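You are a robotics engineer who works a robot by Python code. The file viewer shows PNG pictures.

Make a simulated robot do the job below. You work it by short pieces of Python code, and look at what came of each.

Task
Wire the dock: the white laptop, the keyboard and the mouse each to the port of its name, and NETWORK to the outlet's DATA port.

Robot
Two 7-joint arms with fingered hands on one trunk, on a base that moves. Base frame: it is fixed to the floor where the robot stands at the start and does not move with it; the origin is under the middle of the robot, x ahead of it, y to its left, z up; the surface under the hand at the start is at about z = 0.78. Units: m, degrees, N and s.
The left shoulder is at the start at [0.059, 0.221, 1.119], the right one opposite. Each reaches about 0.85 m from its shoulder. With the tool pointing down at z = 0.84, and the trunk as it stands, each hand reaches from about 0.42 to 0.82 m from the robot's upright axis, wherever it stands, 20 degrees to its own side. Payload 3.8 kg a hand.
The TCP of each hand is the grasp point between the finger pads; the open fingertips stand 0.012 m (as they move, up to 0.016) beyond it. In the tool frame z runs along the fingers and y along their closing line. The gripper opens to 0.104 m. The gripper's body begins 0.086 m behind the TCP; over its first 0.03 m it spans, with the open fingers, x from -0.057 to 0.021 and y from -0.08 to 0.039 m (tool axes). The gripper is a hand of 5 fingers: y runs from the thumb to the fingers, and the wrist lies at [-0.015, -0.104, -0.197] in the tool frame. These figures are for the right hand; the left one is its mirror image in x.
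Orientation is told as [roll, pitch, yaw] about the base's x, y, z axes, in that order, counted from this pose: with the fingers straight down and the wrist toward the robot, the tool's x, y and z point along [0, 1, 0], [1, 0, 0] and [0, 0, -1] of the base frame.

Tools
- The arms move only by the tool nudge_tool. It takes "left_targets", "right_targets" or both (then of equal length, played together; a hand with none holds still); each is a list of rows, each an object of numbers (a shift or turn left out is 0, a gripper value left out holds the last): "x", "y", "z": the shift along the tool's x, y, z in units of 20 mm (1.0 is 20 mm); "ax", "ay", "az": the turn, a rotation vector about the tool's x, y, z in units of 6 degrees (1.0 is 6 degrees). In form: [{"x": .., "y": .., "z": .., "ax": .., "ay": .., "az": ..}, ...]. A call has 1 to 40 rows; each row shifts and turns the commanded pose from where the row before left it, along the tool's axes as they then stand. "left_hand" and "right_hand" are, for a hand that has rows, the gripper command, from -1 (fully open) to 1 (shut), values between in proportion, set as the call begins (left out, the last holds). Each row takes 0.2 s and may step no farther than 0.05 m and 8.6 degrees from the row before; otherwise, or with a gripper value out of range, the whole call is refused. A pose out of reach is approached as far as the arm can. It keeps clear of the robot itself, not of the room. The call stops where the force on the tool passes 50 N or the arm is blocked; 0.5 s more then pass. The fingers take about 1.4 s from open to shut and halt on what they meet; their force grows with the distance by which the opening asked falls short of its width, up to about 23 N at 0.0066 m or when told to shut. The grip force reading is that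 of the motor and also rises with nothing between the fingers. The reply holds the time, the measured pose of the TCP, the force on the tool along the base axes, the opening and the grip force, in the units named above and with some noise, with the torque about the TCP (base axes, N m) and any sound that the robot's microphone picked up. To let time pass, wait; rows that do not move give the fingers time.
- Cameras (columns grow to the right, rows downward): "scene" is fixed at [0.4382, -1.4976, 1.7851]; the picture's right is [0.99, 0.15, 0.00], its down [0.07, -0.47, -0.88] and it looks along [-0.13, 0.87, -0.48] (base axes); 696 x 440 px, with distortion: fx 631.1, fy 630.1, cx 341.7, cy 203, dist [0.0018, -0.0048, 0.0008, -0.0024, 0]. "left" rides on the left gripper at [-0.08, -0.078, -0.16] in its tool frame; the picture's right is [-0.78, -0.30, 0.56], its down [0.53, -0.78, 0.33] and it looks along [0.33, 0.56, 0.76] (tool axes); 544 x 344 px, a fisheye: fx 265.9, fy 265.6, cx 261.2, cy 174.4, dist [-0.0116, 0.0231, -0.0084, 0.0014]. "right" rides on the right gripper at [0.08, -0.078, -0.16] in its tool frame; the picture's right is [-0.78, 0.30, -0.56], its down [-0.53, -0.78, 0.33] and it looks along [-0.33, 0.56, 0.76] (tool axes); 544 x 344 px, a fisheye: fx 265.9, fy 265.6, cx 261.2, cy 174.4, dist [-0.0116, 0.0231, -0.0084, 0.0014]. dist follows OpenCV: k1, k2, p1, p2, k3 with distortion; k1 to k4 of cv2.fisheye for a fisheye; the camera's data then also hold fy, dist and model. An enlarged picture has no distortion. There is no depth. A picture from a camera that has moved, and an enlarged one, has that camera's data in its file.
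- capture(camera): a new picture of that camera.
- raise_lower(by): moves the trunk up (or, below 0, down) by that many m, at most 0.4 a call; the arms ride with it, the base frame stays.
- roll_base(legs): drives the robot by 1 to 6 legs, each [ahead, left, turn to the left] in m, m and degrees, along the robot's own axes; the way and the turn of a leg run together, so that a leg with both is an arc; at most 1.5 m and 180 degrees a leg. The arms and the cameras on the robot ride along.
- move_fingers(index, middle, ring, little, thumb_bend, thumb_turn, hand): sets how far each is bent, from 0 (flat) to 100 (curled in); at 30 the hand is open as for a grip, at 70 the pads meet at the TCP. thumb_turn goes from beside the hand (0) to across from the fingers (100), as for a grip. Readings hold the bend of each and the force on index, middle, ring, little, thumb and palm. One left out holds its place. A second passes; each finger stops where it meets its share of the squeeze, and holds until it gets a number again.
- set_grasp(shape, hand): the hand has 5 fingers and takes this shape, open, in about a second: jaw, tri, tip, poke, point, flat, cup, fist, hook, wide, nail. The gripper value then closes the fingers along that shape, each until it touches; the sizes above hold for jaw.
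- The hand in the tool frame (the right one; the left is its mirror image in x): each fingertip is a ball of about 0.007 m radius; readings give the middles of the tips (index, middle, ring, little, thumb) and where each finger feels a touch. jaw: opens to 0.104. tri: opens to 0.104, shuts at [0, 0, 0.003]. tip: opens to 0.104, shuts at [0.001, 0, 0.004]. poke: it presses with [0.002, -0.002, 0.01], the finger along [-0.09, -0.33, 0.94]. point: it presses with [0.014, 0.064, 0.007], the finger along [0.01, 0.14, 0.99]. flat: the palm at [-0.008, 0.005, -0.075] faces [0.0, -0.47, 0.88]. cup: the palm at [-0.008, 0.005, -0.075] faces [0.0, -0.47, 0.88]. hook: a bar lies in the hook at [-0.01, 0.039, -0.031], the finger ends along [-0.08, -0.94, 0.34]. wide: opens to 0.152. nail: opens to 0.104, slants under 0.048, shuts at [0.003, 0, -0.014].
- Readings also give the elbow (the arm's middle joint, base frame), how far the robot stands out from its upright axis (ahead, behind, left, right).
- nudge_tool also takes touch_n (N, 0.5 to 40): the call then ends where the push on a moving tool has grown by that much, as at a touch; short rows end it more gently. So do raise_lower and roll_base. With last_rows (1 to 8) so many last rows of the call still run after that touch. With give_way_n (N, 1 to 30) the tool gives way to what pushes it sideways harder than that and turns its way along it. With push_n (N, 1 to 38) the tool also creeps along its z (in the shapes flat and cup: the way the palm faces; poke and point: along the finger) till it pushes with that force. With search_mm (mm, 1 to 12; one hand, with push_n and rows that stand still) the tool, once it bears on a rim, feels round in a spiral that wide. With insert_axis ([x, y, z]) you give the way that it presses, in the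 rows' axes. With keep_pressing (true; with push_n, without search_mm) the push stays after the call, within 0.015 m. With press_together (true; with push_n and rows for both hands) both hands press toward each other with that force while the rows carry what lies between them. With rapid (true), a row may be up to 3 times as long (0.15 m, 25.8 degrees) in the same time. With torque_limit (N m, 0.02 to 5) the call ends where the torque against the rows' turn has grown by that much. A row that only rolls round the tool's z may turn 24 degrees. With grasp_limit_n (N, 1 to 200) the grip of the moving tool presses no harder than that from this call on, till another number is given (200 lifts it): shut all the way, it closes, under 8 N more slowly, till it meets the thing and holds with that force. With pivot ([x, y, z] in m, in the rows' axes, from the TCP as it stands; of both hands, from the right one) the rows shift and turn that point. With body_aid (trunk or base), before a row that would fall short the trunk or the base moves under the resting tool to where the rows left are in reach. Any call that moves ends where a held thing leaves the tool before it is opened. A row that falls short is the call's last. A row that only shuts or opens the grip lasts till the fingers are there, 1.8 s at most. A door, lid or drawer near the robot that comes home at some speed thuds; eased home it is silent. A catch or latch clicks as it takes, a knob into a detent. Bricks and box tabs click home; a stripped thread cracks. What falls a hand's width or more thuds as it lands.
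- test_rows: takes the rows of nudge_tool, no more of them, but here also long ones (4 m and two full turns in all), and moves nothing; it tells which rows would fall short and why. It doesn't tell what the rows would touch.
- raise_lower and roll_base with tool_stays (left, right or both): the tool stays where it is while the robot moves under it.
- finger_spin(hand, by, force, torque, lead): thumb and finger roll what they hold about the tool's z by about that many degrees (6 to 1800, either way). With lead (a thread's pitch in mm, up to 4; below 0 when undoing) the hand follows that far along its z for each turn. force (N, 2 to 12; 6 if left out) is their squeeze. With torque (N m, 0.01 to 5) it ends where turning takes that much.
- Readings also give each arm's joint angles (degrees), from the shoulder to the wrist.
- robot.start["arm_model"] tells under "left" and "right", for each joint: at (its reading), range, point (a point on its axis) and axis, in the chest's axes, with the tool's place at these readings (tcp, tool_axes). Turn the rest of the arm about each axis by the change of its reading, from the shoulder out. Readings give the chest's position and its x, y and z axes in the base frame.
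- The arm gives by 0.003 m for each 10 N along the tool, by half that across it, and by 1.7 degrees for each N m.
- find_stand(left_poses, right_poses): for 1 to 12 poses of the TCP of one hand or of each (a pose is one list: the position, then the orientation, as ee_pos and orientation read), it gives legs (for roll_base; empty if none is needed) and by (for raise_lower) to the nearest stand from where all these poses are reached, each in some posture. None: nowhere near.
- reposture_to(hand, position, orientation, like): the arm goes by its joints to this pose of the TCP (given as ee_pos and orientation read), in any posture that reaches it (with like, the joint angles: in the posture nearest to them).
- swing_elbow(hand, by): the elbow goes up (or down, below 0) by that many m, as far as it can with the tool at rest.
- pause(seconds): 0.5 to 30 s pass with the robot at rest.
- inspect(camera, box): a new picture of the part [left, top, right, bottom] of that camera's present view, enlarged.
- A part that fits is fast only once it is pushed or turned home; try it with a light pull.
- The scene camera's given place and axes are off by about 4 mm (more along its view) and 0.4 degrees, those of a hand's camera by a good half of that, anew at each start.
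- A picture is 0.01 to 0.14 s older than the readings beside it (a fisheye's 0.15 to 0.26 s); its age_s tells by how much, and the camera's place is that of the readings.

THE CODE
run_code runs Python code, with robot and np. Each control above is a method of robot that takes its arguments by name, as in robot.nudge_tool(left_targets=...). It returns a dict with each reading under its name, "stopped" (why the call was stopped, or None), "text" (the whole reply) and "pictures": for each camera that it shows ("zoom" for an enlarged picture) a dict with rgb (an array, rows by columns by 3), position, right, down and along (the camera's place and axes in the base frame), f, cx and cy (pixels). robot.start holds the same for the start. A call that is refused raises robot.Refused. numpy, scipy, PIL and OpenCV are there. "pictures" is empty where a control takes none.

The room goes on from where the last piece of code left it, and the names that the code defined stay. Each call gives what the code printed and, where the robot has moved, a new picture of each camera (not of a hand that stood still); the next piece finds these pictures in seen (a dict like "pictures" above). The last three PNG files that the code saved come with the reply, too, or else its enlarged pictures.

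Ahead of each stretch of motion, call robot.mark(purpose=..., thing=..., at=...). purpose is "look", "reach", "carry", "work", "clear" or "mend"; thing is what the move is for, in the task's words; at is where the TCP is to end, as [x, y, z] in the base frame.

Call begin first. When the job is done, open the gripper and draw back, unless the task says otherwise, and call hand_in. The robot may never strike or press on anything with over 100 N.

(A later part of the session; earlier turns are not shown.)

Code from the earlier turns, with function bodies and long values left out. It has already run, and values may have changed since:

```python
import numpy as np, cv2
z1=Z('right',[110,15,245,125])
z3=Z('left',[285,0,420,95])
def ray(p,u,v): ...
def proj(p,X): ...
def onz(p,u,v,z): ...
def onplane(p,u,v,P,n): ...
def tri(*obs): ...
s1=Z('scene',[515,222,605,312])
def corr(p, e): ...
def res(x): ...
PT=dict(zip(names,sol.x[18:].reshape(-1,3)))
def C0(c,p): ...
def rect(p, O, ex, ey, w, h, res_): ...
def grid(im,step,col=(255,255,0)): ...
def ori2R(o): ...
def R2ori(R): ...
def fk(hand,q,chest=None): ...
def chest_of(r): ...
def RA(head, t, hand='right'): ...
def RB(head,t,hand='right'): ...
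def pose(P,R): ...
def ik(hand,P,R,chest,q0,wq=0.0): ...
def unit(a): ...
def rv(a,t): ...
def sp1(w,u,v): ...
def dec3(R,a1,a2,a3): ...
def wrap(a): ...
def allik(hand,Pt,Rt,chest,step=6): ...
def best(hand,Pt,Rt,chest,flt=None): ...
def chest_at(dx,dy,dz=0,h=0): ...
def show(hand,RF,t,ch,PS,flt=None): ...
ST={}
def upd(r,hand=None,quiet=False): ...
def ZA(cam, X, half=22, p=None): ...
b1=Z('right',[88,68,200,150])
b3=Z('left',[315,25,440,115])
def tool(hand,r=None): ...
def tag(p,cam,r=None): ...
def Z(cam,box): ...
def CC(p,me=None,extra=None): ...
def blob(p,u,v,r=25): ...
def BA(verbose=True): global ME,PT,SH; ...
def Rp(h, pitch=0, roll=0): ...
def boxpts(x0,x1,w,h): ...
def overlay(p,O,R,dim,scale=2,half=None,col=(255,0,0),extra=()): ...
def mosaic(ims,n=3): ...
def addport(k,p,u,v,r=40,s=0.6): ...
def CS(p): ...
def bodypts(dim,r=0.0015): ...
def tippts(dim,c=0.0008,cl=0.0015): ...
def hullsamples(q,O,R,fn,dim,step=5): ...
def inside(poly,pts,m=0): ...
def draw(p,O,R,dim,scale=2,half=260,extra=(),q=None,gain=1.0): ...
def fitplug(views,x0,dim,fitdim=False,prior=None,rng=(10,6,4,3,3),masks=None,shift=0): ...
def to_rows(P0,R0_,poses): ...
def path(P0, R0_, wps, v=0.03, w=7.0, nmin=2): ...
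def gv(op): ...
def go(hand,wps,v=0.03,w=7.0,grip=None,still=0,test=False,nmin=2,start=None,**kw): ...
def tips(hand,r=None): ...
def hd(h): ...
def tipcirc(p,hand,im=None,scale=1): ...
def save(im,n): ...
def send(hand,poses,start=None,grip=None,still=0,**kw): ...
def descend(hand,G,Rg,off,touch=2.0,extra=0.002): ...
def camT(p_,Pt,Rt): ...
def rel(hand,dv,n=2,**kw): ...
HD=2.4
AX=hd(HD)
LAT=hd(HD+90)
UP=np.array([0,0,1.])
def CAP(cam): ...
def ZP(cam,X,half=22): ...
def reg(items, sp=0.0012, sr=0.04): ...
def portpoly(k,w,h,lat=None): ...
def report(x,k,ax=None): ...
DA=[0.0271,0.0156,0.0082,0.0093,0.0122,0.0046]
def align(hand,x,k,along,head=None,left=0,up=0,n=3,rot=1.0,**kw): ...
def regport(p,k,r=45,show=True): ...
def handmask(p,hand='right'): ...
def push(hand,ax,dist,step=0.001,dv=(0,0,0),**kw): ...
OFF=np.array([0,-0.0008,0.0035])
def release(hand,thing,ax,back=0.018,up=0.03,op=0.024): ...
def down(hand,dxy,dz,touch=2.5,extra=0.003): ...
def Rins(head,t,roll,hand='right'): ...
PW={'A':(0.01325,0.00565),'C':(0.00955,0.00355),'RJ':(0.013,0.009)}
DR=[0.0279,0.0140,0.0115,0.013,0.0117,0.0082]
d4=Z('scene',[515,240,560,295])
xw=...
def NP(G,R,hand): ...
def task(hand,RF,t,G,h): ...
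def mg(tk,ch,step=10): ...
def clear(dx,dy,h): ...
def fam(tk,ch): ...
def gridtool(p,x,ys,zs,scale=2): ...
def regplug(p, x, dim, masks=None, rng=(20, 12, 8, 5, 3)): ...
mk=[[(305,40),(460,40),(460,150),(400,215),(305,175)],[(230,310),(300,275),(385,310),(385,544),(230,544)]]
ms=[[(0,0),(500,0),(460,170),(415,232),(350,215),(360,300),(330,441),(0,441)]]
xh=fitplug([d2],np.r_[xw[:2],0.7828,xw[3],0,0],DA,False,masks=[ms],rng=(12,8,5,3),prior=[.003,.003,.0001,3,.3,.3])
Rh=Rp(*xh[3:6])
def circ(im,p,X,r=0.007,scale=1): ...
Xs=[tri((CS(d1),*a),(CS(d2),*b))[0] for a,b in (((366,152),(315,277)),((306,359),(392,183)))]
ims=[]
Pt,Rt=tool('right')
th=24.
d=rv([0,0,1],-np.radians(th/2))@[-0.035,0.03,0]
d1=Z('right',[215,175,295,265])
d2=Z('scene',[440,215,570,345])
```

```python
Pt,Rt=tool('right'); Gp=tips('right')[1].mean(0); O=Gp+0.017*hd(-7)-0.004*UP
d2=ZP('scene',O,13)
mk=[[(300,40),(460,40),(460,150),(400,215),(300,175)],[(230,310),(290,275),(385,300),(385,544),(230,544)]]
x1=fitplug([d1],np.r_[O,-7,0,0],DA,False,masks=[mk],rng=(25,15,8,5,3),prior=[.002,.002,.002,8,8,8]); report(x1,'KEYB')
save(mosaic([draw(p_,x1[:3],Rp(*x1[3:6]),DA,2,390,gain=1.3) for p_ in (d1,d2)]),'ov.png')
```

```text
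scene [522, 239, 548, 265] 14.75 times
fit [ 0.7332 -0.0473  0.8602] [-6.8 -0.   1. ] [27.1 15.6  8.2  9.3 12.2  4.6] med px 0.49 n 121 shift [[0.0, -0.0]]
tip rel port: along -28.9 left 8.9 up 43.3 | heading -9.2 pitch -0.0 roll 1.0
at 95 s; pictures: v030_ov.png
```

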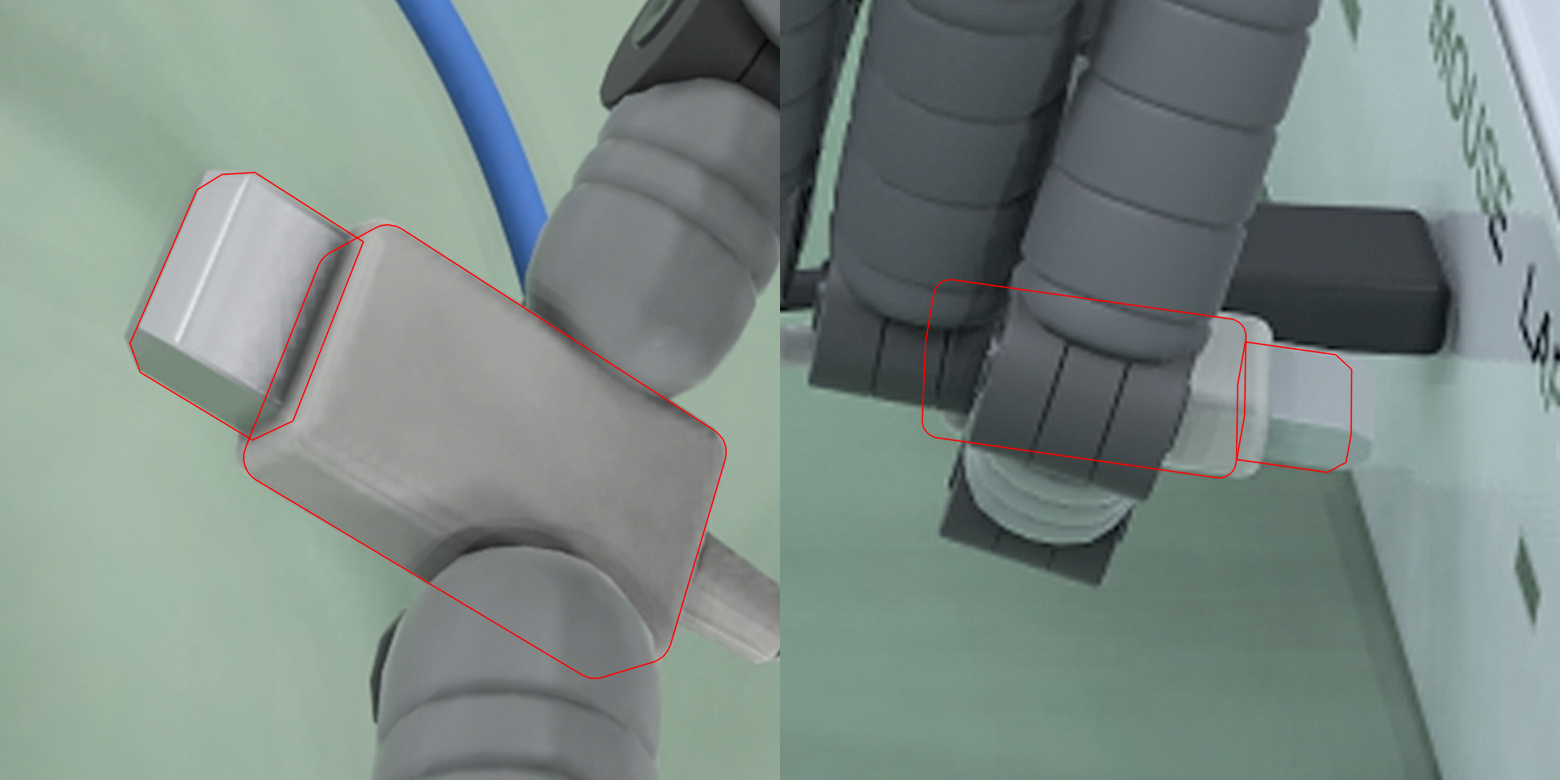

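```python
DA=[0.0275,0.0156,0.0082,0.0093,0.0122,0.0046]
xg=align('right',np.r_[x1[:3]+[0.0018,0,0.0005],x1[3:6],DA],'KEYB',-0.013)
f1=ZP('scene',PT['KEYB']-0.015*AX,13); f2=Z('right',[205,165,295,265]); f3=Z('right',[95,150,205,290]); f4=Z('right',[170,90,260,180])
# triangulate the lettering on the dock's top
O_=np.array([0.808,-0.004,0.8475])
ims=[rect(CS(p_),O_,-LAT,AX,0.09,0.04,0.00015) for p_ in (b1,s1,b3,z1,f3)]
save(mosaic([grid(i,33) for i in ims],2),'txt.png'); save(mosaic([f1['rgb'],f2['rgb']]),'a.png'); save(mosaic([f3['rgb'],f4['rgb']]),'b.png')
```

```text
right t 96.2 stop None pos [0.7275, -0.0584, 0.8065] ori [0.6, -0.9, -87.7] F [0.6, -0.5, -0.9] T [0.01, 0.0, 0.01] open 0.0112 grip 4.5 ff [5.8, 0.0, 0.1, 0.0, 5.8, 0.0] q [99.8, 36.7, -111.0, 67.8, 74.9, -100.7, 143.4]
  rows 8 err mm [-1.4 -0.7 -1.5] deg [ 0.1  -0.28 -0.07]
   ['right_mean force: [0.02, 0.22, 0.12]', 'right_touch: [[0.0006, 0.0064, -0.0102], -, -, -, [0.0018, -0.0096, -0.013]]']
scene [529, 256, 555, 282] 14.75 times
right [205, 165, 295, 265] 5.15 times;
right [95, 150, 205, 290] 3.14 times;
right [170, 90, 260, 180] 5.58 times;
at 96 s; pictures: scene, right, v031_txt.png, v032_a.png, v033_b.png
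```

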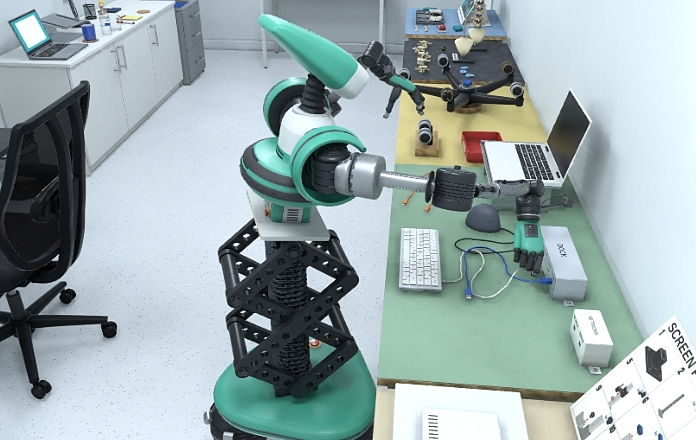

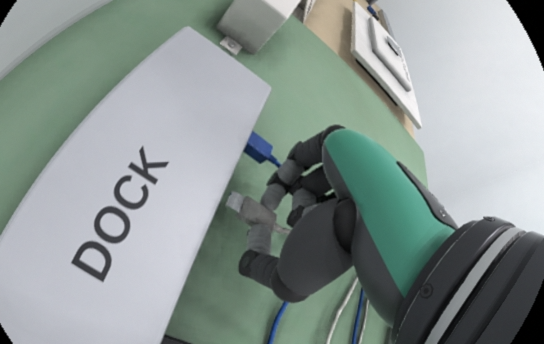

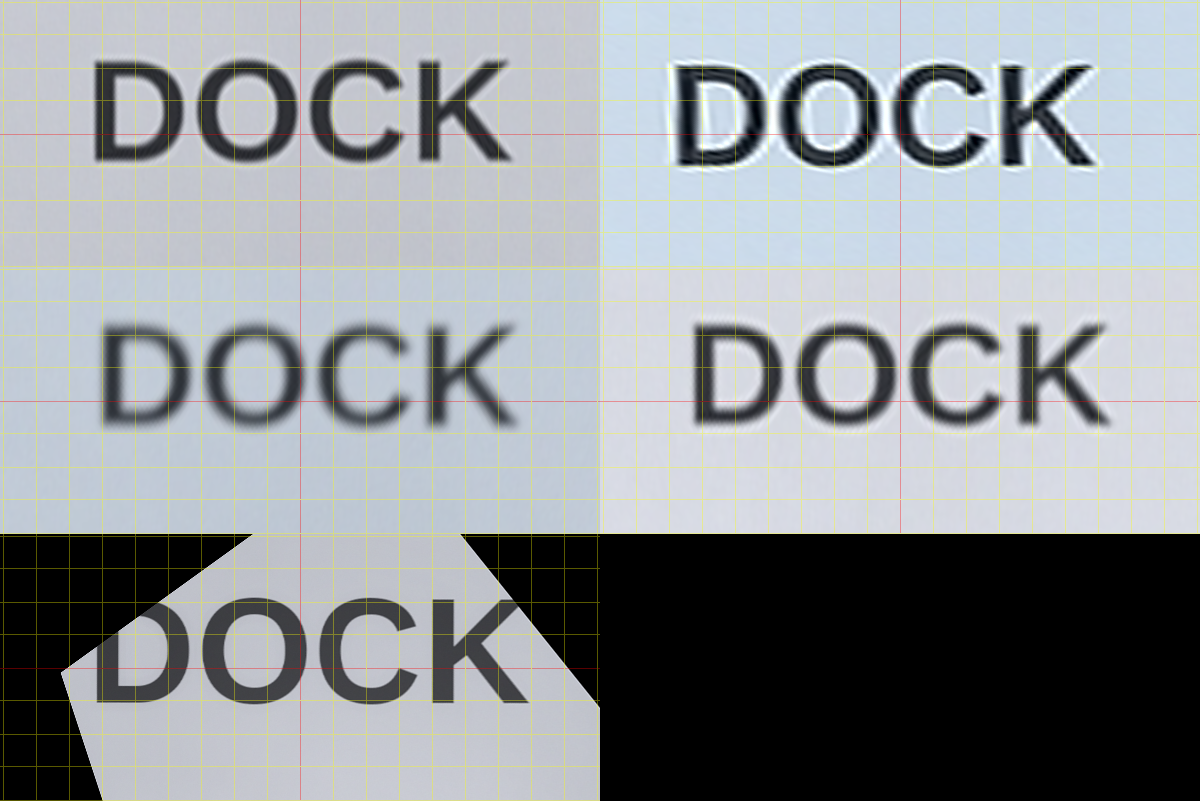

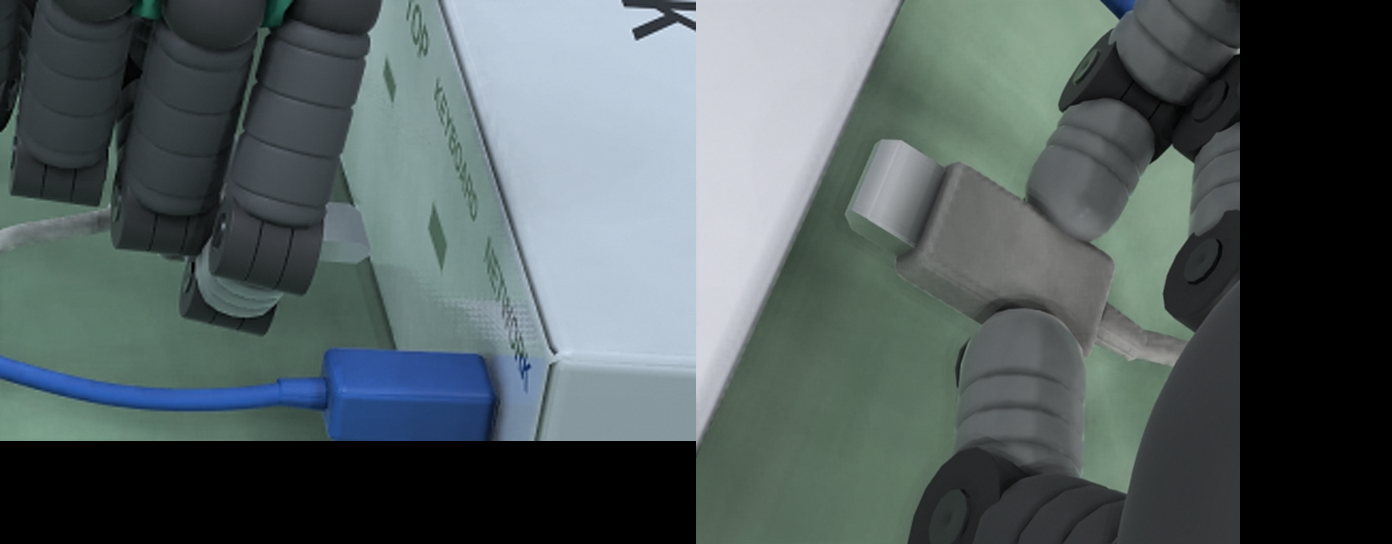

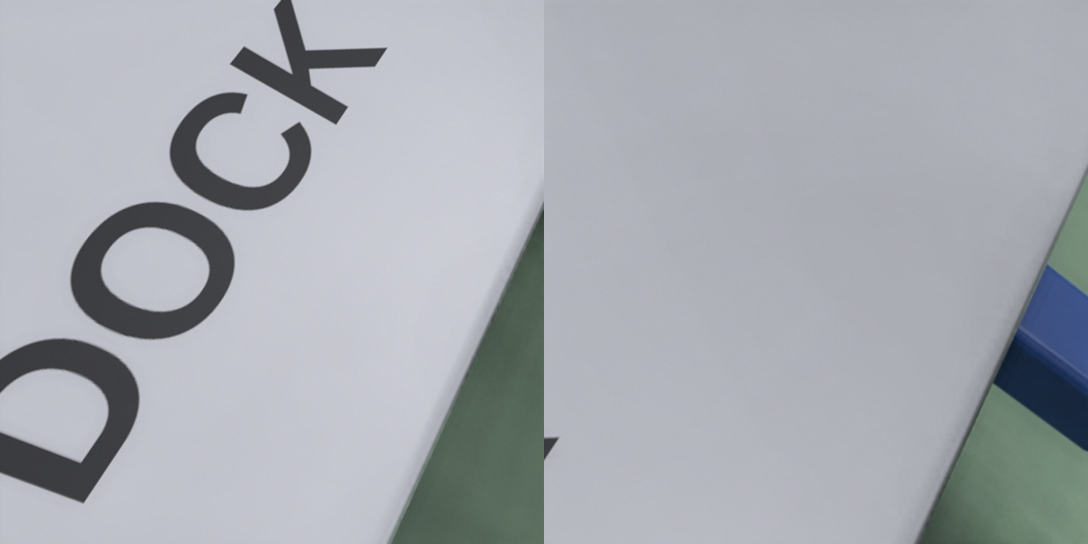

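```python
RES=0.00015
def gray(im): return cv2.cvtColor(np.ascontiguousarray(im),cv2.COLOR_RGB2GRAY).astype(np.float32)
def match(q,X,ref,w=0.016,h=0.02,srch=0.005,ex=None,ey=None):
    ex=-LAT if ex is None else ex; ey=AX if ey is None else ey
    a=gray(rect(q,X,ex,ey,w+2*srch,h+2*srch,RES)); m=cv2.matchTemplate(a,ref,cv2.TM_CCOEFF_NORMED); j,i=np.unravel_index(m.argmax(),m.shape)
    fi=i+(0.5*(m[j,i-1]-m[j,i+1])/(m[j,i-1]-2*m[j,i]+m[j,i+1]) if 0<i<m.shape[1]-1 else 0); fj=j+(0.5*(m[j-1,i]-m[j+1,i])/(m[j-1,i]-2*m[j,i]+m[j+1,i]) if 0<j<m.shape[0]-1 else 0)
    dx=(fi+ref.shape[1]/2-a.shape[1]/2)*RES; dy=-(fj+ref.shape[0]/2-a.shape[0]/2)*RES
    return proj(q,X+ex*dx+ey*dy)[0],float(m.max())
LET={}
for nm,off in (('D',-0.0245),('O',-0.008),('C',0.008),('K',0.0245)):
    X=O_-LAT*off+AX*0.0035; ref=gray(rect(CS(b1),X,-LAT,AX,0.016,0.02,RES)); ob=[]
    for p_ in (b1,s1,b3,z1,z3):
        uv,sc=match(CS(p_),X,ref); ob.append((CS(p_),*uv))
    Xt,e=tri(*ob); print(nm,Xt,e); LET[nm]=Xt
zt=np.mean([v[2] for v in LET.values()])
for nm in LET: LET[nm][2]=zt; LET[nm]=(LET[nm],gray(rect(CS(b1),LET[nm],-LAT,AX,0.016,0.02,RES)))
def regtext(ps,extra=()):
    items=[]
    for p in ps:
        for nm,(X,ref) in LET.items():
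            uv,sc=match(CC(p),X,ref)
            if sc>0.9: items.append((p,X,*uv)); print(nm,round(sc,2),end='; ')
    reg(items+list(extra))
f5=Z('right',[60,215,140,295]); f6=Z('right',[105,135,185,215])
regtext([f3,f5,f6])
mk=[[(325,60),(470,60),(470,200),(400,245),(325,205)],[(255,335),(310,300),(395,325),(395,544),(255,544)]]
ms=[[(0,0),(380,0),(328,200),(322,300),(270,340),(0,340)]]
x1=fitplug([f1,f2],xg,DA,False,masks=[ms,mk],rng=(15,10,6,4,3)); report(x1,'KEYB')
ex=[portpoly('KEYB',*PW['A']),portpoly('LAPTOP',*PW['C'])]
save(mosaic([draw(p_,x1[:3],Rp(*x1[3:6]),DA,2,390,ex,gain=1.3) for p_ in (f1,f2)]),'ov.png')
for uv,lat in (((323,235),-0.045),((352,100),-0.04),((275,315),-0.03)):
    X=onplane(CS(f1),*uv,PT['KEYB']+LAT*lat,LAT); print('ahead of body front',((X-x1[:3])@AX*1000).round(1),'up',((X-x1[:3])[2]*1000).round(1))
```

```text
D [0.809  0.0202 0.8494] [0.1, 0.0, 0.1, 0.1, 0.0]
O [0.8097 0.0038 0.8493] [0.0, 0.0, 0.1, 0.1, 0.1]
C [ 0.8104 -0.0122  0.8493] [0.0, 0.0, 0.1, 0.0, 0.1]
K [ 0.811  -0.0286  0.8493] [0.0, 0.0, 0.1, 0.0, 0.1]
right [60, 215, 140, 295] 3.76 times;
right [105, 135, 185, 215] 5.40 times;
O 0.95; C 0.95; D 0.95; C 0.93; K 0.96; reg [-0.43 -0.07 -2.3 ] [-0.    0.    0.03] [ 0.3  0.5  0.1  0.1  1.5  0.5 -1.2 -0.2 -0.3 -0.6]
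fit [ 0.7493 -0.057   0.8167] [2.5 0.3 3.2] [27.5 15.6  8.2  9.3 12.2  4.6] med px 0.51 n 124 shift [[0.0, 0.0], [0.0, 0.0]]
tip rel port: along -13.2 left -0.0 up -0.2 | heading 0.1 pitch 0.3 roll 3.2
ahead of body front -9.0 up 29.5
ahead of body front -7.0 up 54.6
ahead of body front -10.8 up 1.7
at 96 s; pictures: v034_ov.png
```

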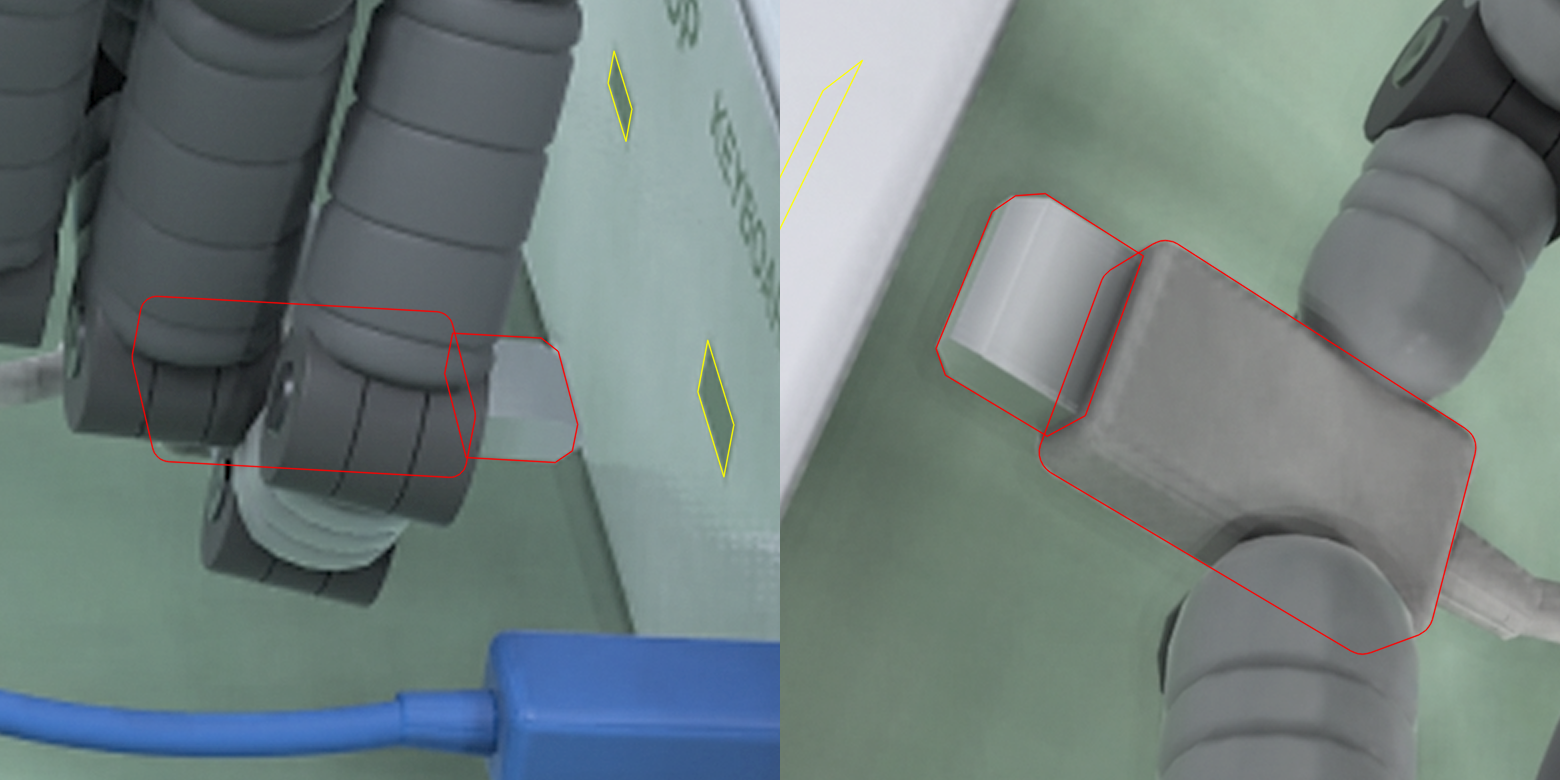

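```python
robot.mark(purpose='work',thing='keyboard plug',at=(tool('right')[0]+AX*0.022).tolist())
Pt,Rt=tool('right'); D=rv(AX,np.radians(-2.0)); c=x1[:3]; P1=c+D@(Pt-c)+UP*0.0004
poses=[(P1+AX*s,D@Rt) for s in (0.002,0.005,0.008,0.010,0.0115,0.013,0.0142,0.0154,0.0166,0.0178,0.019)]
r=send('right',poses,touch_n=3,still=1); print((tool('right')[0]-Pt)@AX)
f1=Z('scene',[529,256,555,282]); f2=Z('right',[205,165,295,265])
```

```text
right t 98.9 stop stopped in row 11 (right hand): the force on the tool changed by as much as was asked; the commanded pose now lies on the row's line, as far along as the tool got pos [0.7446, -0.0587, 0.8083] ori [0.2, -3.0, -87.8] F [-2.2, 0.2, -0.3] T [0.01, -0.01, 0.01] open 0.0113 grip 5.2 ff [5.4, 0.0, 0.1, 0.1, 5.1, 0.0] q [98.7, 32.7, -111.2, 60.3, 74.0, -101.1, 139.9]
  rows 12 err mm [-1.9 -0.7  1.4] deg [-0.12  0.4  -0.12]
   ["stopped in row 11 (right hand): the force on the tool changed by as much as was asked; the commanded pose now lies on the row's line, as far along as the tool got", 'right_touch: [[0.0023, 0.0066, -0.0134], -, -, -, [0.0014, -0.0091, -0.0144]]']
0.01707243769857172
scene [529, 256, 555, 282] 14.75 times
right [205, 165, 295, 265] 5.15 times;
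at 99 s; pictures: scene, right, 210_zoom.png, 211_zoom.png
```

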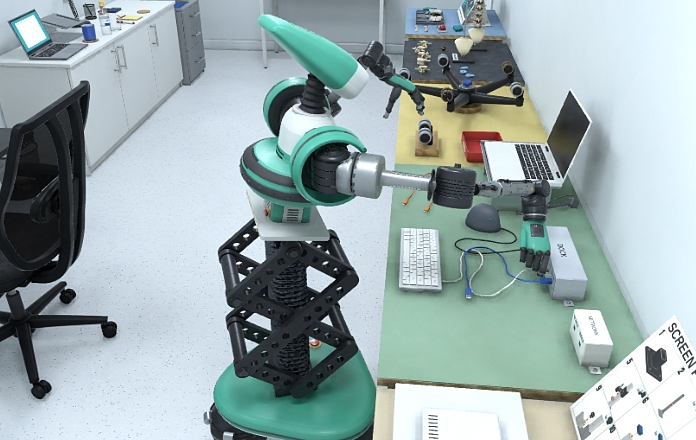

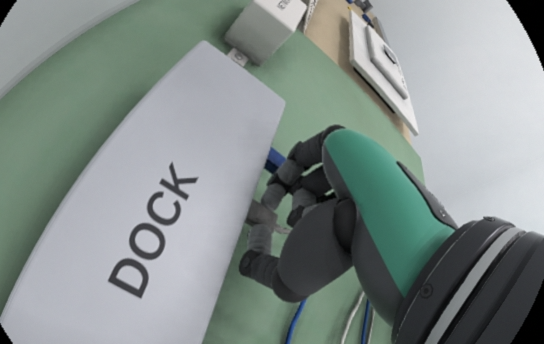

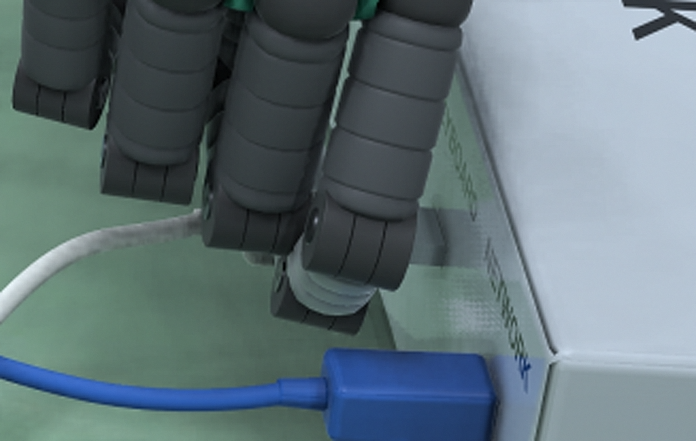

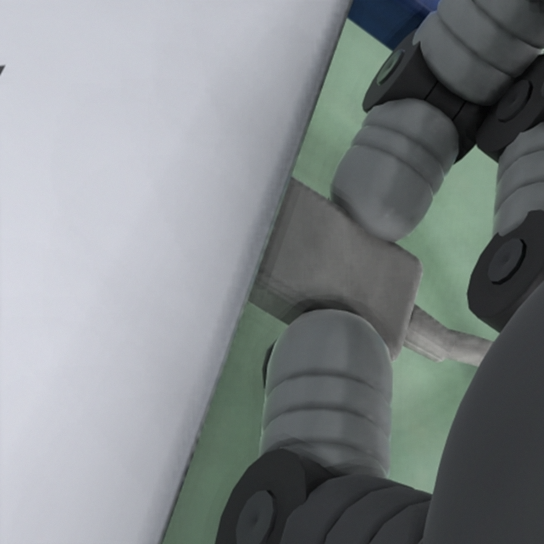

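```python
r=push('right',AX,0.013,0.001,grip=1.0,grasp_limit_n=13,touch_n=12,still=2)
f1=Z('scene',[529,256,555,282]); f2=Z('right',[205,165,295,265])
```

```text
right t 102.1 stop None pos [0.7549, -0.0573, 0.8072] ori [0.3, -3.0, -87.8] F [-10.4, -2.4, 0.1] T [0.03, -0.14, -0.01] open 0.0104 grip 13.2 ff [12.2, 0.0, 0.0, 0.0, 11.9, 0.0] q [97.9, 30.4, -110.8, 55.2, 73.8, -100.4, 137.3]
  rows 15 err mm [-2.7  0.9 -1.1] deg [ 0.   -0.1   0.01]
   ['heard: snap', 'right_mean force: [-9.29, -1.86, 0.36]', 'right_touch: [[0.0022, 0.0066, -0.0118], -, -, -, [0.0006, -0.0098, -0.015]]']
  moved 10.3 tips [0.0034, 0.0124, -0.0139] [0.0012, -0.0143, -0.0149]
scene [529, 256, 555, 282] 14.75 times
right [205, 165, 295, 265] 5.15 times;
at 102 s; pictures: scene, right, 214_zoom.png, 215_zoom.png
```

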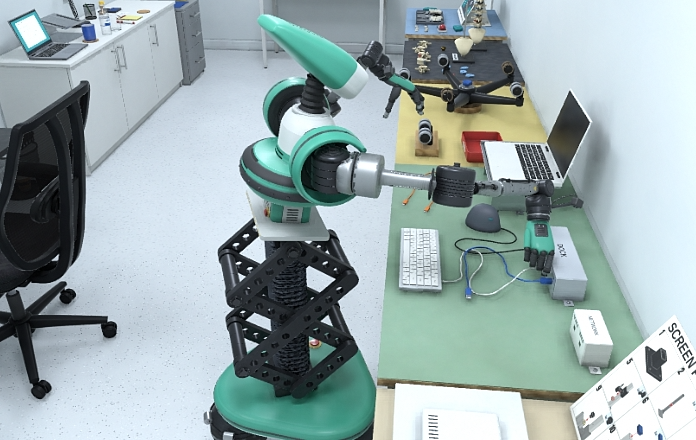

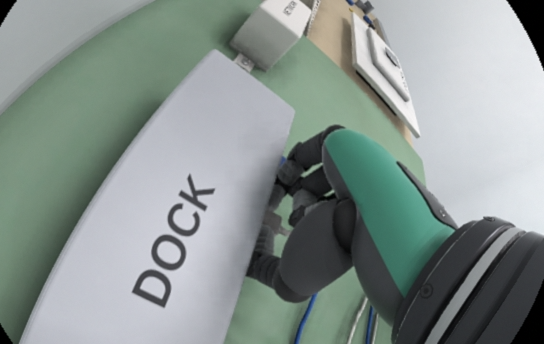

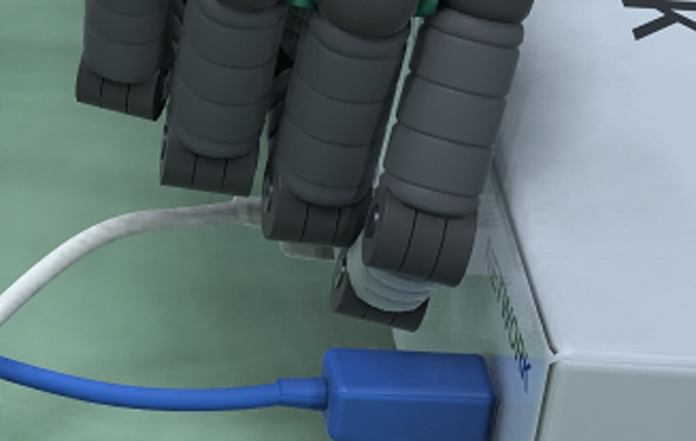

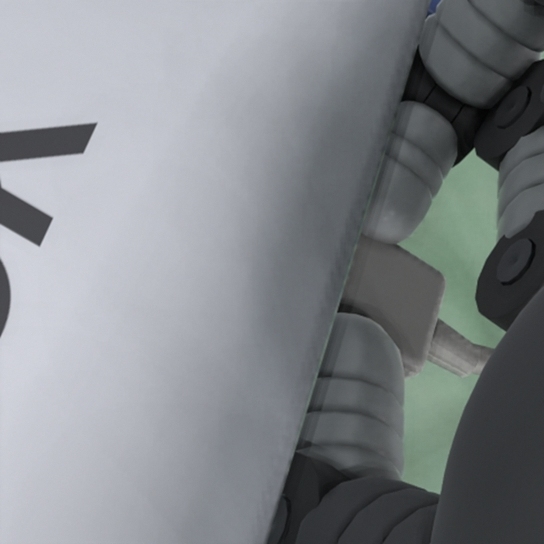

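```python
r=push('right',-AX,0.0085,0.002,still=3)
f1=Z('scene',[529,256,555,282]); g3=Z('scene',[455,278,490,308]); g4=Z('scene',[440,225,560,320])
```

```text
right t 103.9 stop None pos [0.7512, -0.0584, 0.8072] ori [0.2, -3.0, -87.7] F [5.5, 0.5, -0.6] T [-0.01, 0.05, 0.03] open 0.0099 grip 13.0 ff [11.3, 0.1, 0.1, 0.1, 13.8, 0.1] q [98.2, 31.7, -110.6, 57.9, 73.6, -100.9, 138.5]
  rows 8 err mm [ 4.8 -0.7  0. ] deg [-0.    0.1   0.09]
   ['right_mean force: [4.39, 1.06, -1.15]', 'right_touch: [[0.0022, 0.006, -0.0117], -, -, -, [0.0052, -0.0104, -0.0125]]']
  moved 3.7 tips [0.0027, 0.0106, -0.0139] [0.005, -0.0145, -0.0148]
scene [529, 256, 555, 282] 14.75 times
scene [455, 278, 490, 308] 14.67 times
scene [440, 225, 560, 320] 4.62 times;
at 104 s; pictures: scene, right, 218_zoom.png, 219_zoom.png, 220_zoom.png
```

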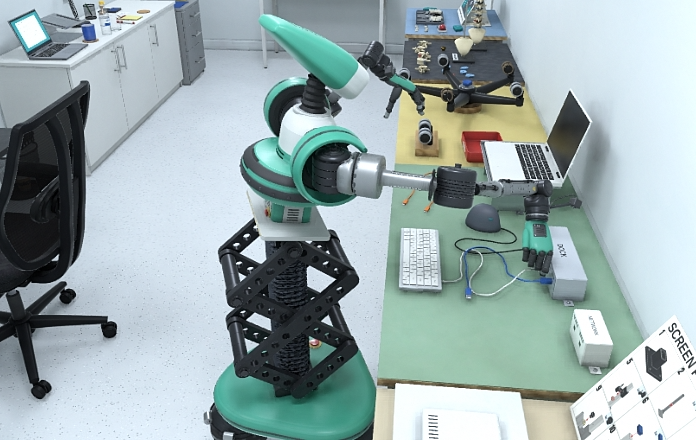

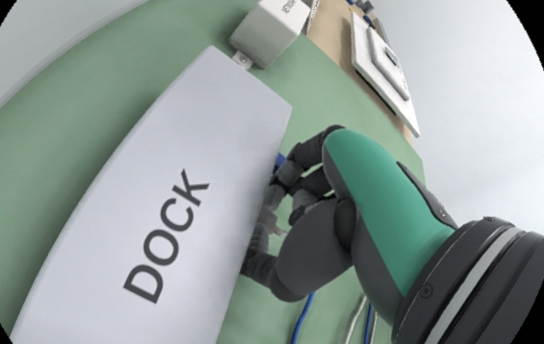

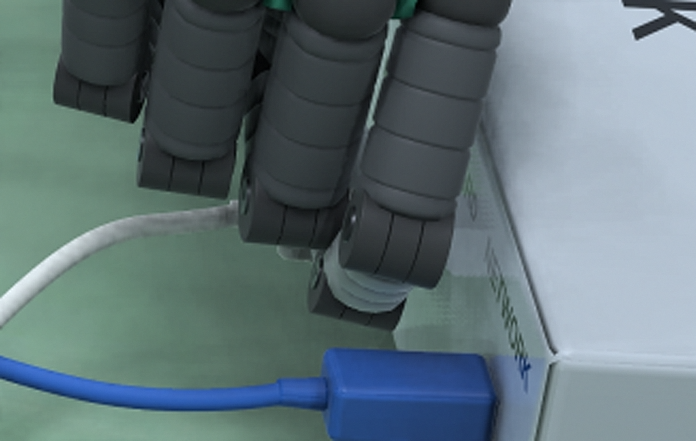

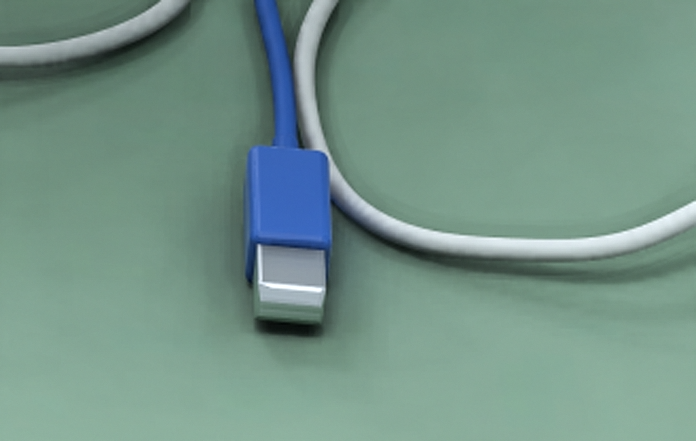

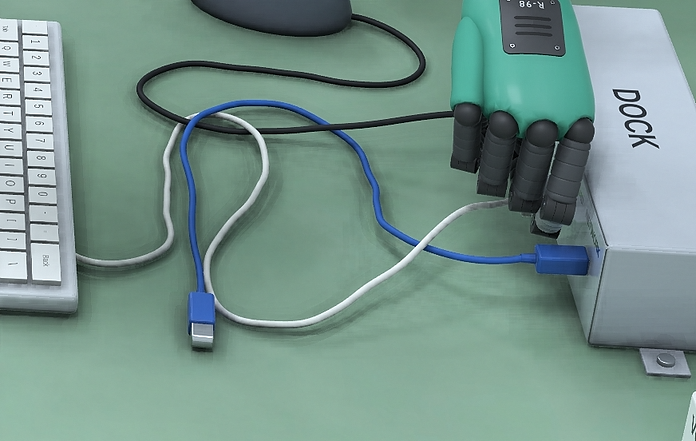

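```python
xb2=fitplug([g3],np.r_[0.5655,-0.158,0.7843,-94,0,0],[0.0279,0.014,0.0115,0.013,0.0117,0.0082],False,rng=(20,12,8,4,3),prior=[.005,.005,.0001,6,.3,.3])
a=hd(xb2[3]); l=np.cross(UP,a)
cab=np.array([onz(CS(g3),u,v,0.7806) for u,v in [(322,10),(307,60),(309,110),(322,155),(345,197),(375,224),(410,240),(470,249),(540,251),(600,246)]])
rel_=np.stack([(cab-xb2[:3])@a,(cab-xb2[:3])@l],1)*1000; print(rel_.round(1))
for back in (6,8,10,12,14,17):
    s=np.linspace(0,len(rel_)-1,200); c=np.stack([np.interp(s,np.arange(len(rel_)),rel_[:,k]) for k in (0,1)],1)
    print(back,[np.linalg.norm(c-[-back,lat],axis=1).min().round(1) for lat in (12,14,16)])
save(grid(rect(CS(g3),np.r_[xb2[:2],0.7806],-l,a,0.08,0.08,0.00016),31.25),'top.png')
```

```text
fit [ 0.5642 -0.1568  0.7843] [-90.3   1.3  -0.1] [27.9 14.  11.5 13.  11.7  8.2] med px 0.48 n 97 shift [[-0.0, 0.0]]
[[-82.5   8. ]
 [-66.4   5. ]
 [-51.    5. ]
 [-37.7   7. ]
 [-25.7  10.8]
 [-18.5  15.9]
 [-14.7  21.9]
 [-13.7  32.3]
 [-15.1  44.5]
 [-18.2  55. ]]
6 [np.float64(12.7), np.float64(11.6), np.float64(10.5)]
8 [np.float64(11.0), np.float64(9.9), np.float64(8.8)]
10 [np.float64(9.3), np.float64(8.2), np.float64(7.2)]
12 [np.float64(7.6), np.float64(6.5), np.float64(5.5)]
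14 [np.float64(6.0), np.float64(4.8), np.float64(3.8)]
17 [np.float64(4.0), np.float64(2.4), np.float64(1.2)]
at 104 s; pictures: v035_top.png
```

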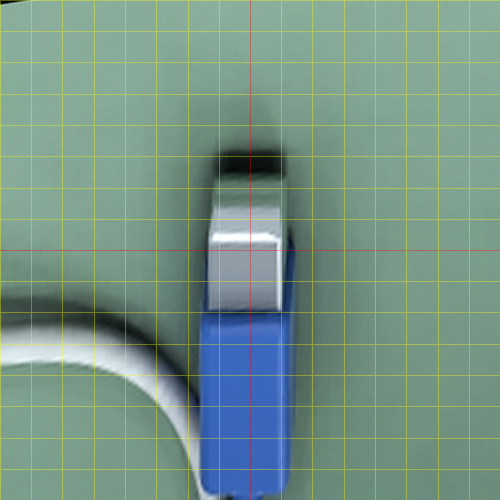

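```python
Pt,Rt=tool('right'); T=Pt-AX*0.03+UP*0.05; robot.mark(purpose='clear',thing='keyboard plug',at=T.tolist())
_,poses=path(Pt+AX*0.002,Rt,[(Pt-AX*0.004+UP*0.016,Rt),(T,Rt)],v=0.015)
r=send('right',[(Pt+AX*0.002,Rt)]*3+poses,grip=gv(0.023))
k4=Z('scene',[529,256,555,282])
Rg=RA(xb2[3],42); G=xb2[:3]-0.010*hd(xb2[3]); G[2]=0.7885; T=G-Rg@OFF; print(G)
wps=[(np.array([0.66,-0.10,0.87]),ori2R([-12,0,-50])),(T+[0.01,0.003,0.05],ori2R([-35,0,-10])),(T+[0,0,0.018],Rg)]
go('right',wps,test=True);
fam(('right',T,Rg),chest_of(ST)); fam(('right',PT['DATA']-0.012*AX+0.006*UP,RA(2.4,42)),chest_of(ST))
```

```text
right t 106.2 stop None pos [0.7193, -0.0597, 0.8577] ori [0.2, -3.0, -87.8] F [-0.1, -0.2, 0.6] T [-0.01, 0.04, 0.0] open 0.0226 grip 0.0 ff [0.1, 0.1, 0.1, 0.0, 0.0, 0.0] q [103.7, 38.8, -108.2, 72.8, 74.2, -108.4, 143.4]
  rows 9 err mm [-1.9 -0.   0.5] deg [ 0.  -0.  -0.1]
scene [529, 256, 555, 282] 14.75 times
[ 0.5642 -0.1468  0.7885]
16 every row is in reach
right fingertips at the last pose, as now bent (base frame): [[0.584, -0.135, 0.817], [0.561, -0.12, 0.851], [0.558, -0.127, 0.867], [0.557, -0.13, 0.879], [0.546, -0.133, 0.818]]
    12 [ 110.   59. -135.  127. -144.  101.  -92.] [ 0.46 -0.3   1.13]
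    12 [ -54.  134.   26.  127. -133.   91.  -81.] [ 0.48 -0.25  1.19]
    12 [ 110.   59. -135.  127.   36. -101.   88.] [ 0.46 -0.3   1.13]
    12 [-54. 134.  26. 127.  47. -91.  99.] [ 0.48 -0.25  1.19]
    54 [ 71.  85. -85.  56. -19.  52.  34.] [ 0.37 -0.39  1.09]
    21 [-45. 109.   1.  56.  26.  53.  14.] [ 0.41 -0.36  1.15]
    44 [  18.   61.   14.   56.  103.  -69. -128.] [ 0.36 -0.36  0.99]
    6 [ -45.  109.    1.   56. -154.  -53. -166.] [ 0.41 -0.36  1.15]
at 106 s; pictures: scene, right, 223_zoom.png
```

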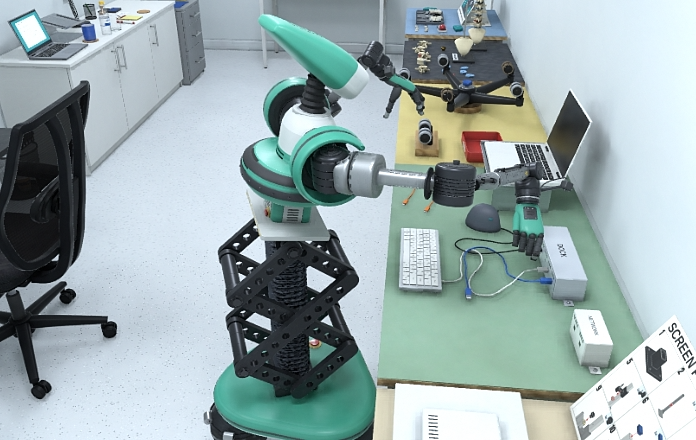

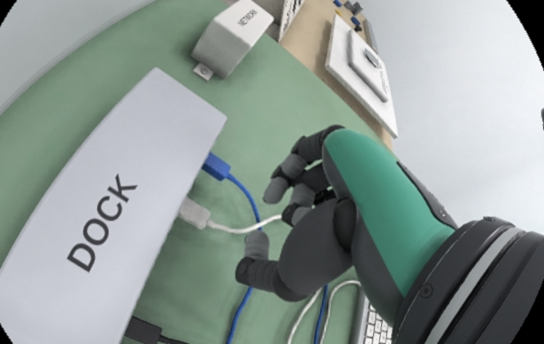

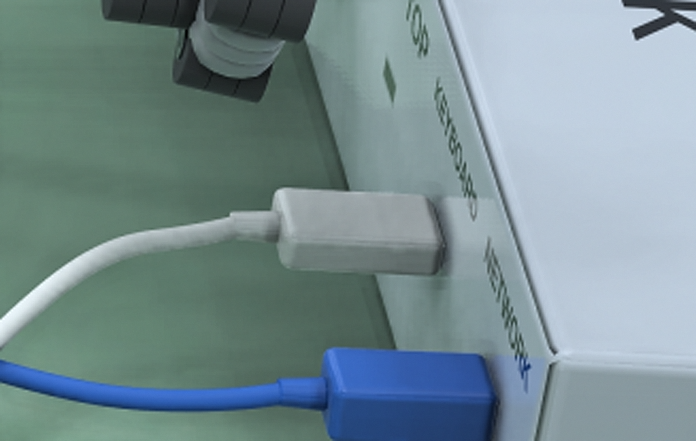

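```python
def seat(k,dim,p=None,head=None,masks=None,half=9):
    head=HD if head is None else head
    p=p or ZP('scene',PT[k]-0.012*hd(head),half)
    x=fitplug([p],np.r_[PT[k]-0.0005*hd(head),head,0,0],dim[:3]+[0.0016,0.004,0.002],False,rng=(6,4,3),prior=[.002,.0002,.001,1,2,1],masks=[masks])
    print(k,'gap mm',((PT[k]-x[:3])@hd(head)*1000).round(2)); return draw(p,x[:3],Rp(*x[3:6]),dim,2,250,[portpoly(k,dim[1]-0.001,dim[2]-0.001,np.cross(UP,hd(head)))])
save(mosaic([seat('KEYB',DA),seat('NET',DR),seat('MOUSE',DA,d4)]),'seat.png')
```

```text
scene [534, 260, 552, 278] 14.75 times
fit [ 0.7712 -0.056   0.8171] [3.1 0.4 0.9] [27.5 15.6  8.2  1.6  4.   2. ] med px 0.26 n 96 shift [[0.0, -0.0]]
KEYB gap mm 0.47
scene [537, 271, 555, 289] 14.75 times
fit [ 0.774  -0.106   0.8169] [4.1 0.  0.2] [27.9 14.  11.5  1.6  4.   2. ] med px 0.27 n 103 shift [[0.0, -0.0]]
NET gap mm -0.14
fit [0.7674 0.0441 0.817 ] [ 2.6  0.3 -1.3] [27.5 15.6  8.2  1.6  4.   2. ] med px 0.27 n 56 shift [[0.0, -0.0]]
MOUSE gap mm 0.1
at 106 s; pictures: v036_seat.png
```

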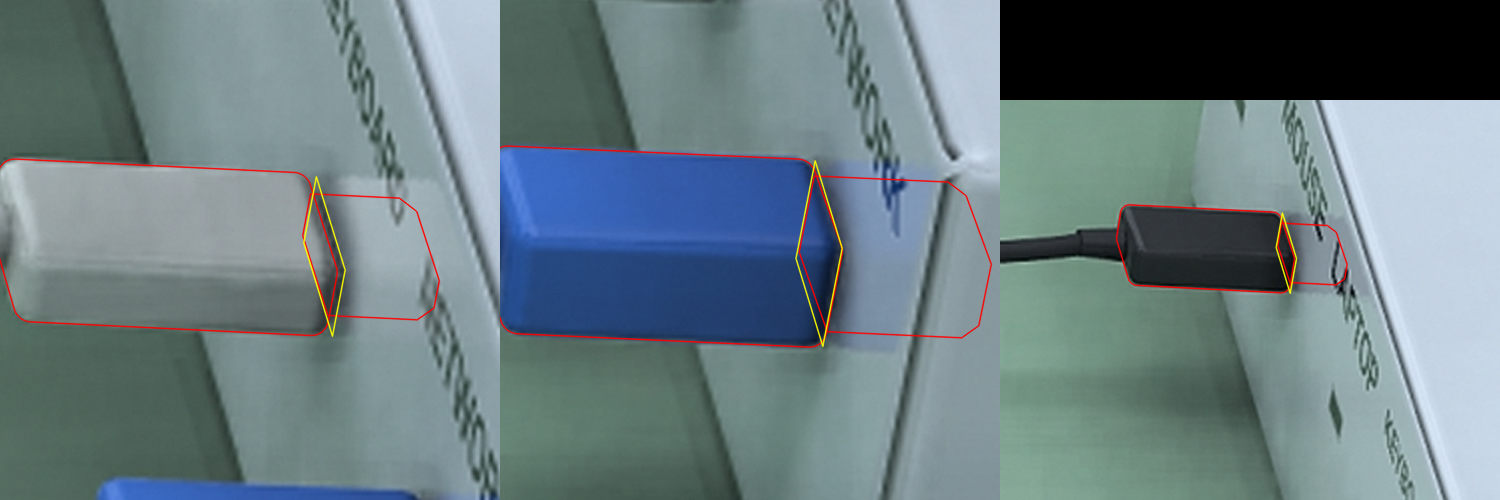

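```python
u1=Z('right',[170,185,225,240]); u2=Z('right',[120,305,175,344]); u3=Z('right',[190,140,245,195]); f5=Z('right',[55,205,135,285]); f6=Z('right',[80,160,160,240])
regtext([f5,f6])
ims=[]
for k,p_,dim in (('KEYB',u1,DA),('MOUSE',u2,DA),('NET',u3,DR)):
    ims.append(grid(rect(CS(p_),PT[k]-0.02*AX+UP*dim[2]/2,AX,LAT,0.03,0.025,0.00006),33.333))
save(mosaic(ims),'rear.png')
u4=Z('scene',[540,264,552,274]); save(u4['rgb'],'k.png')
```

```text
right [170, 185, 225, 240] 7.63 times;
right [120, 305, 175, 344] 6.18 times;
right [190, 140, 245, 195] 7.63 times;
right [55, 205, 135, 285] 3.74 times;
right [80, 160, 160, 240] 4.73 times;
D 0.97; O 0.97; C 0.95; C 0.97; K 0.97; reg [ 0.87  0.22 -0.59] [ 0. -0.  0.] [ 0.2  0.   0.1  0.2  0.1 -0.4 -0.3  0.1 -0.1  0.1]
scene [540, 264, 552, 274] 14.75 times
at 106 s; pictures: v037_rear.png, v038_k.png
```

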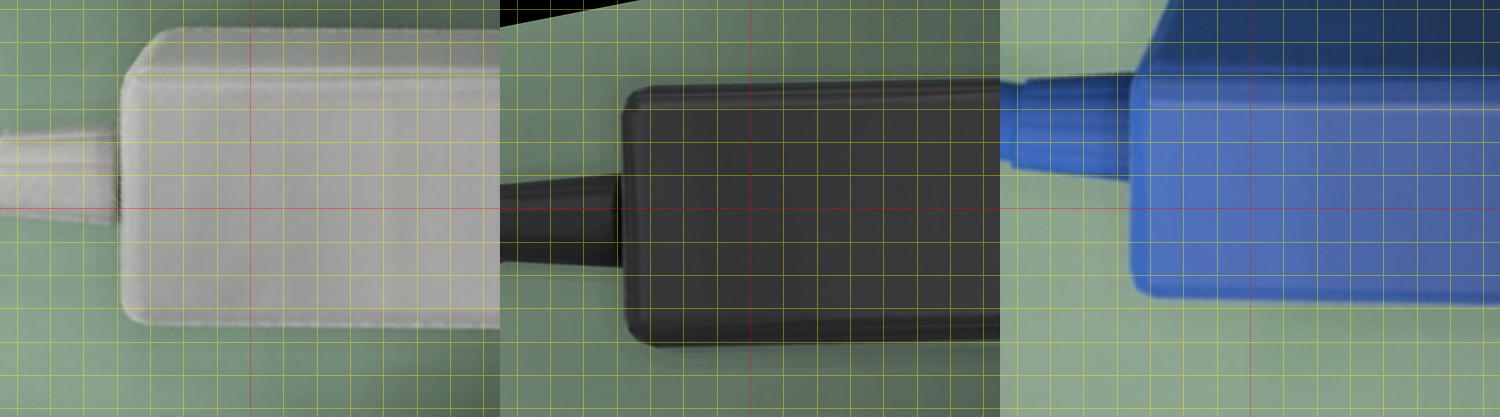

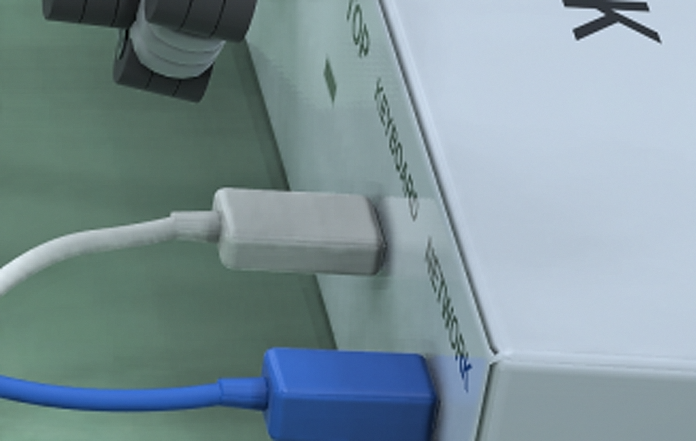

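```python
robot.mark(purpose='reach',thing='network cable plug',at=T.tolist())
r=upd(robot.set_grasp(shape='tip',hand='right'),'right')
r=go('right',wps,v=0.03,w=7,grip=gv(0.0205),still=1); print(tips('right'),ST['right_elbow'])
d1=Z('right',[205,180,285,270]); d2=Z('scene',[450,272,490,308])
save(mosaic([tipcirc(p_,'right',draw(p_,xb2[:3],Rp(xb2[3]),DR,1,None)) for p_ in (d1,d2)]),'ov.png')
```

```text
right t 107.1 stop None pos [0.7194, -0.0599, 0.8578] ori [0.2, -3.0, -87.8] F [-0.3, 0.1, -0.8] T [-0.01, -0.04, -0.02] open 0.0968 grip 0.1 ff [0.0, 0.0, 0.0, 0.0, 0.0, 0.0] q [103.7, 38.8, -108.2, 72.7, 74.3, -108.4, 143.4]
right t 111.0 stop None pos [0.5657, -0.146, 0.8088] ori [-42.0, -0.2, -0.4] F [0.2, 0.4, 0.4] T [0.02, 0.02, 0.02] open 0.0188 grip 0.0 ff [0.1, 0.0, 0.0, 0.0, 0.0, 0.0] q [108.5, 62.6, -130.2, 129.3, 35.8, -103.9, 84.2]
  rows 17 err mm [ 0.7 -1.5 -0.3] deg [-0.   -0.2  -0.09]
   ["right joints allow a turn about the tool's z of: [70.0, -240.0]"]
(array([[-0.0001,  0.0167,  0.0039],
       [ 0.0002, -0.017 ,  0.0027]]), array([[ 0.5824, -0.1488,  0.806 ],
       [ 0.5487, -0.1475,  0.8066]])) [0.4535, -0.3137, 1.1238]
right [205, 180, 285, 270] 5.65 times;
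scene [450, 272, 490, 308] 12.24 times
at 111 s; pictures: scene, right, v039_ov.png
```

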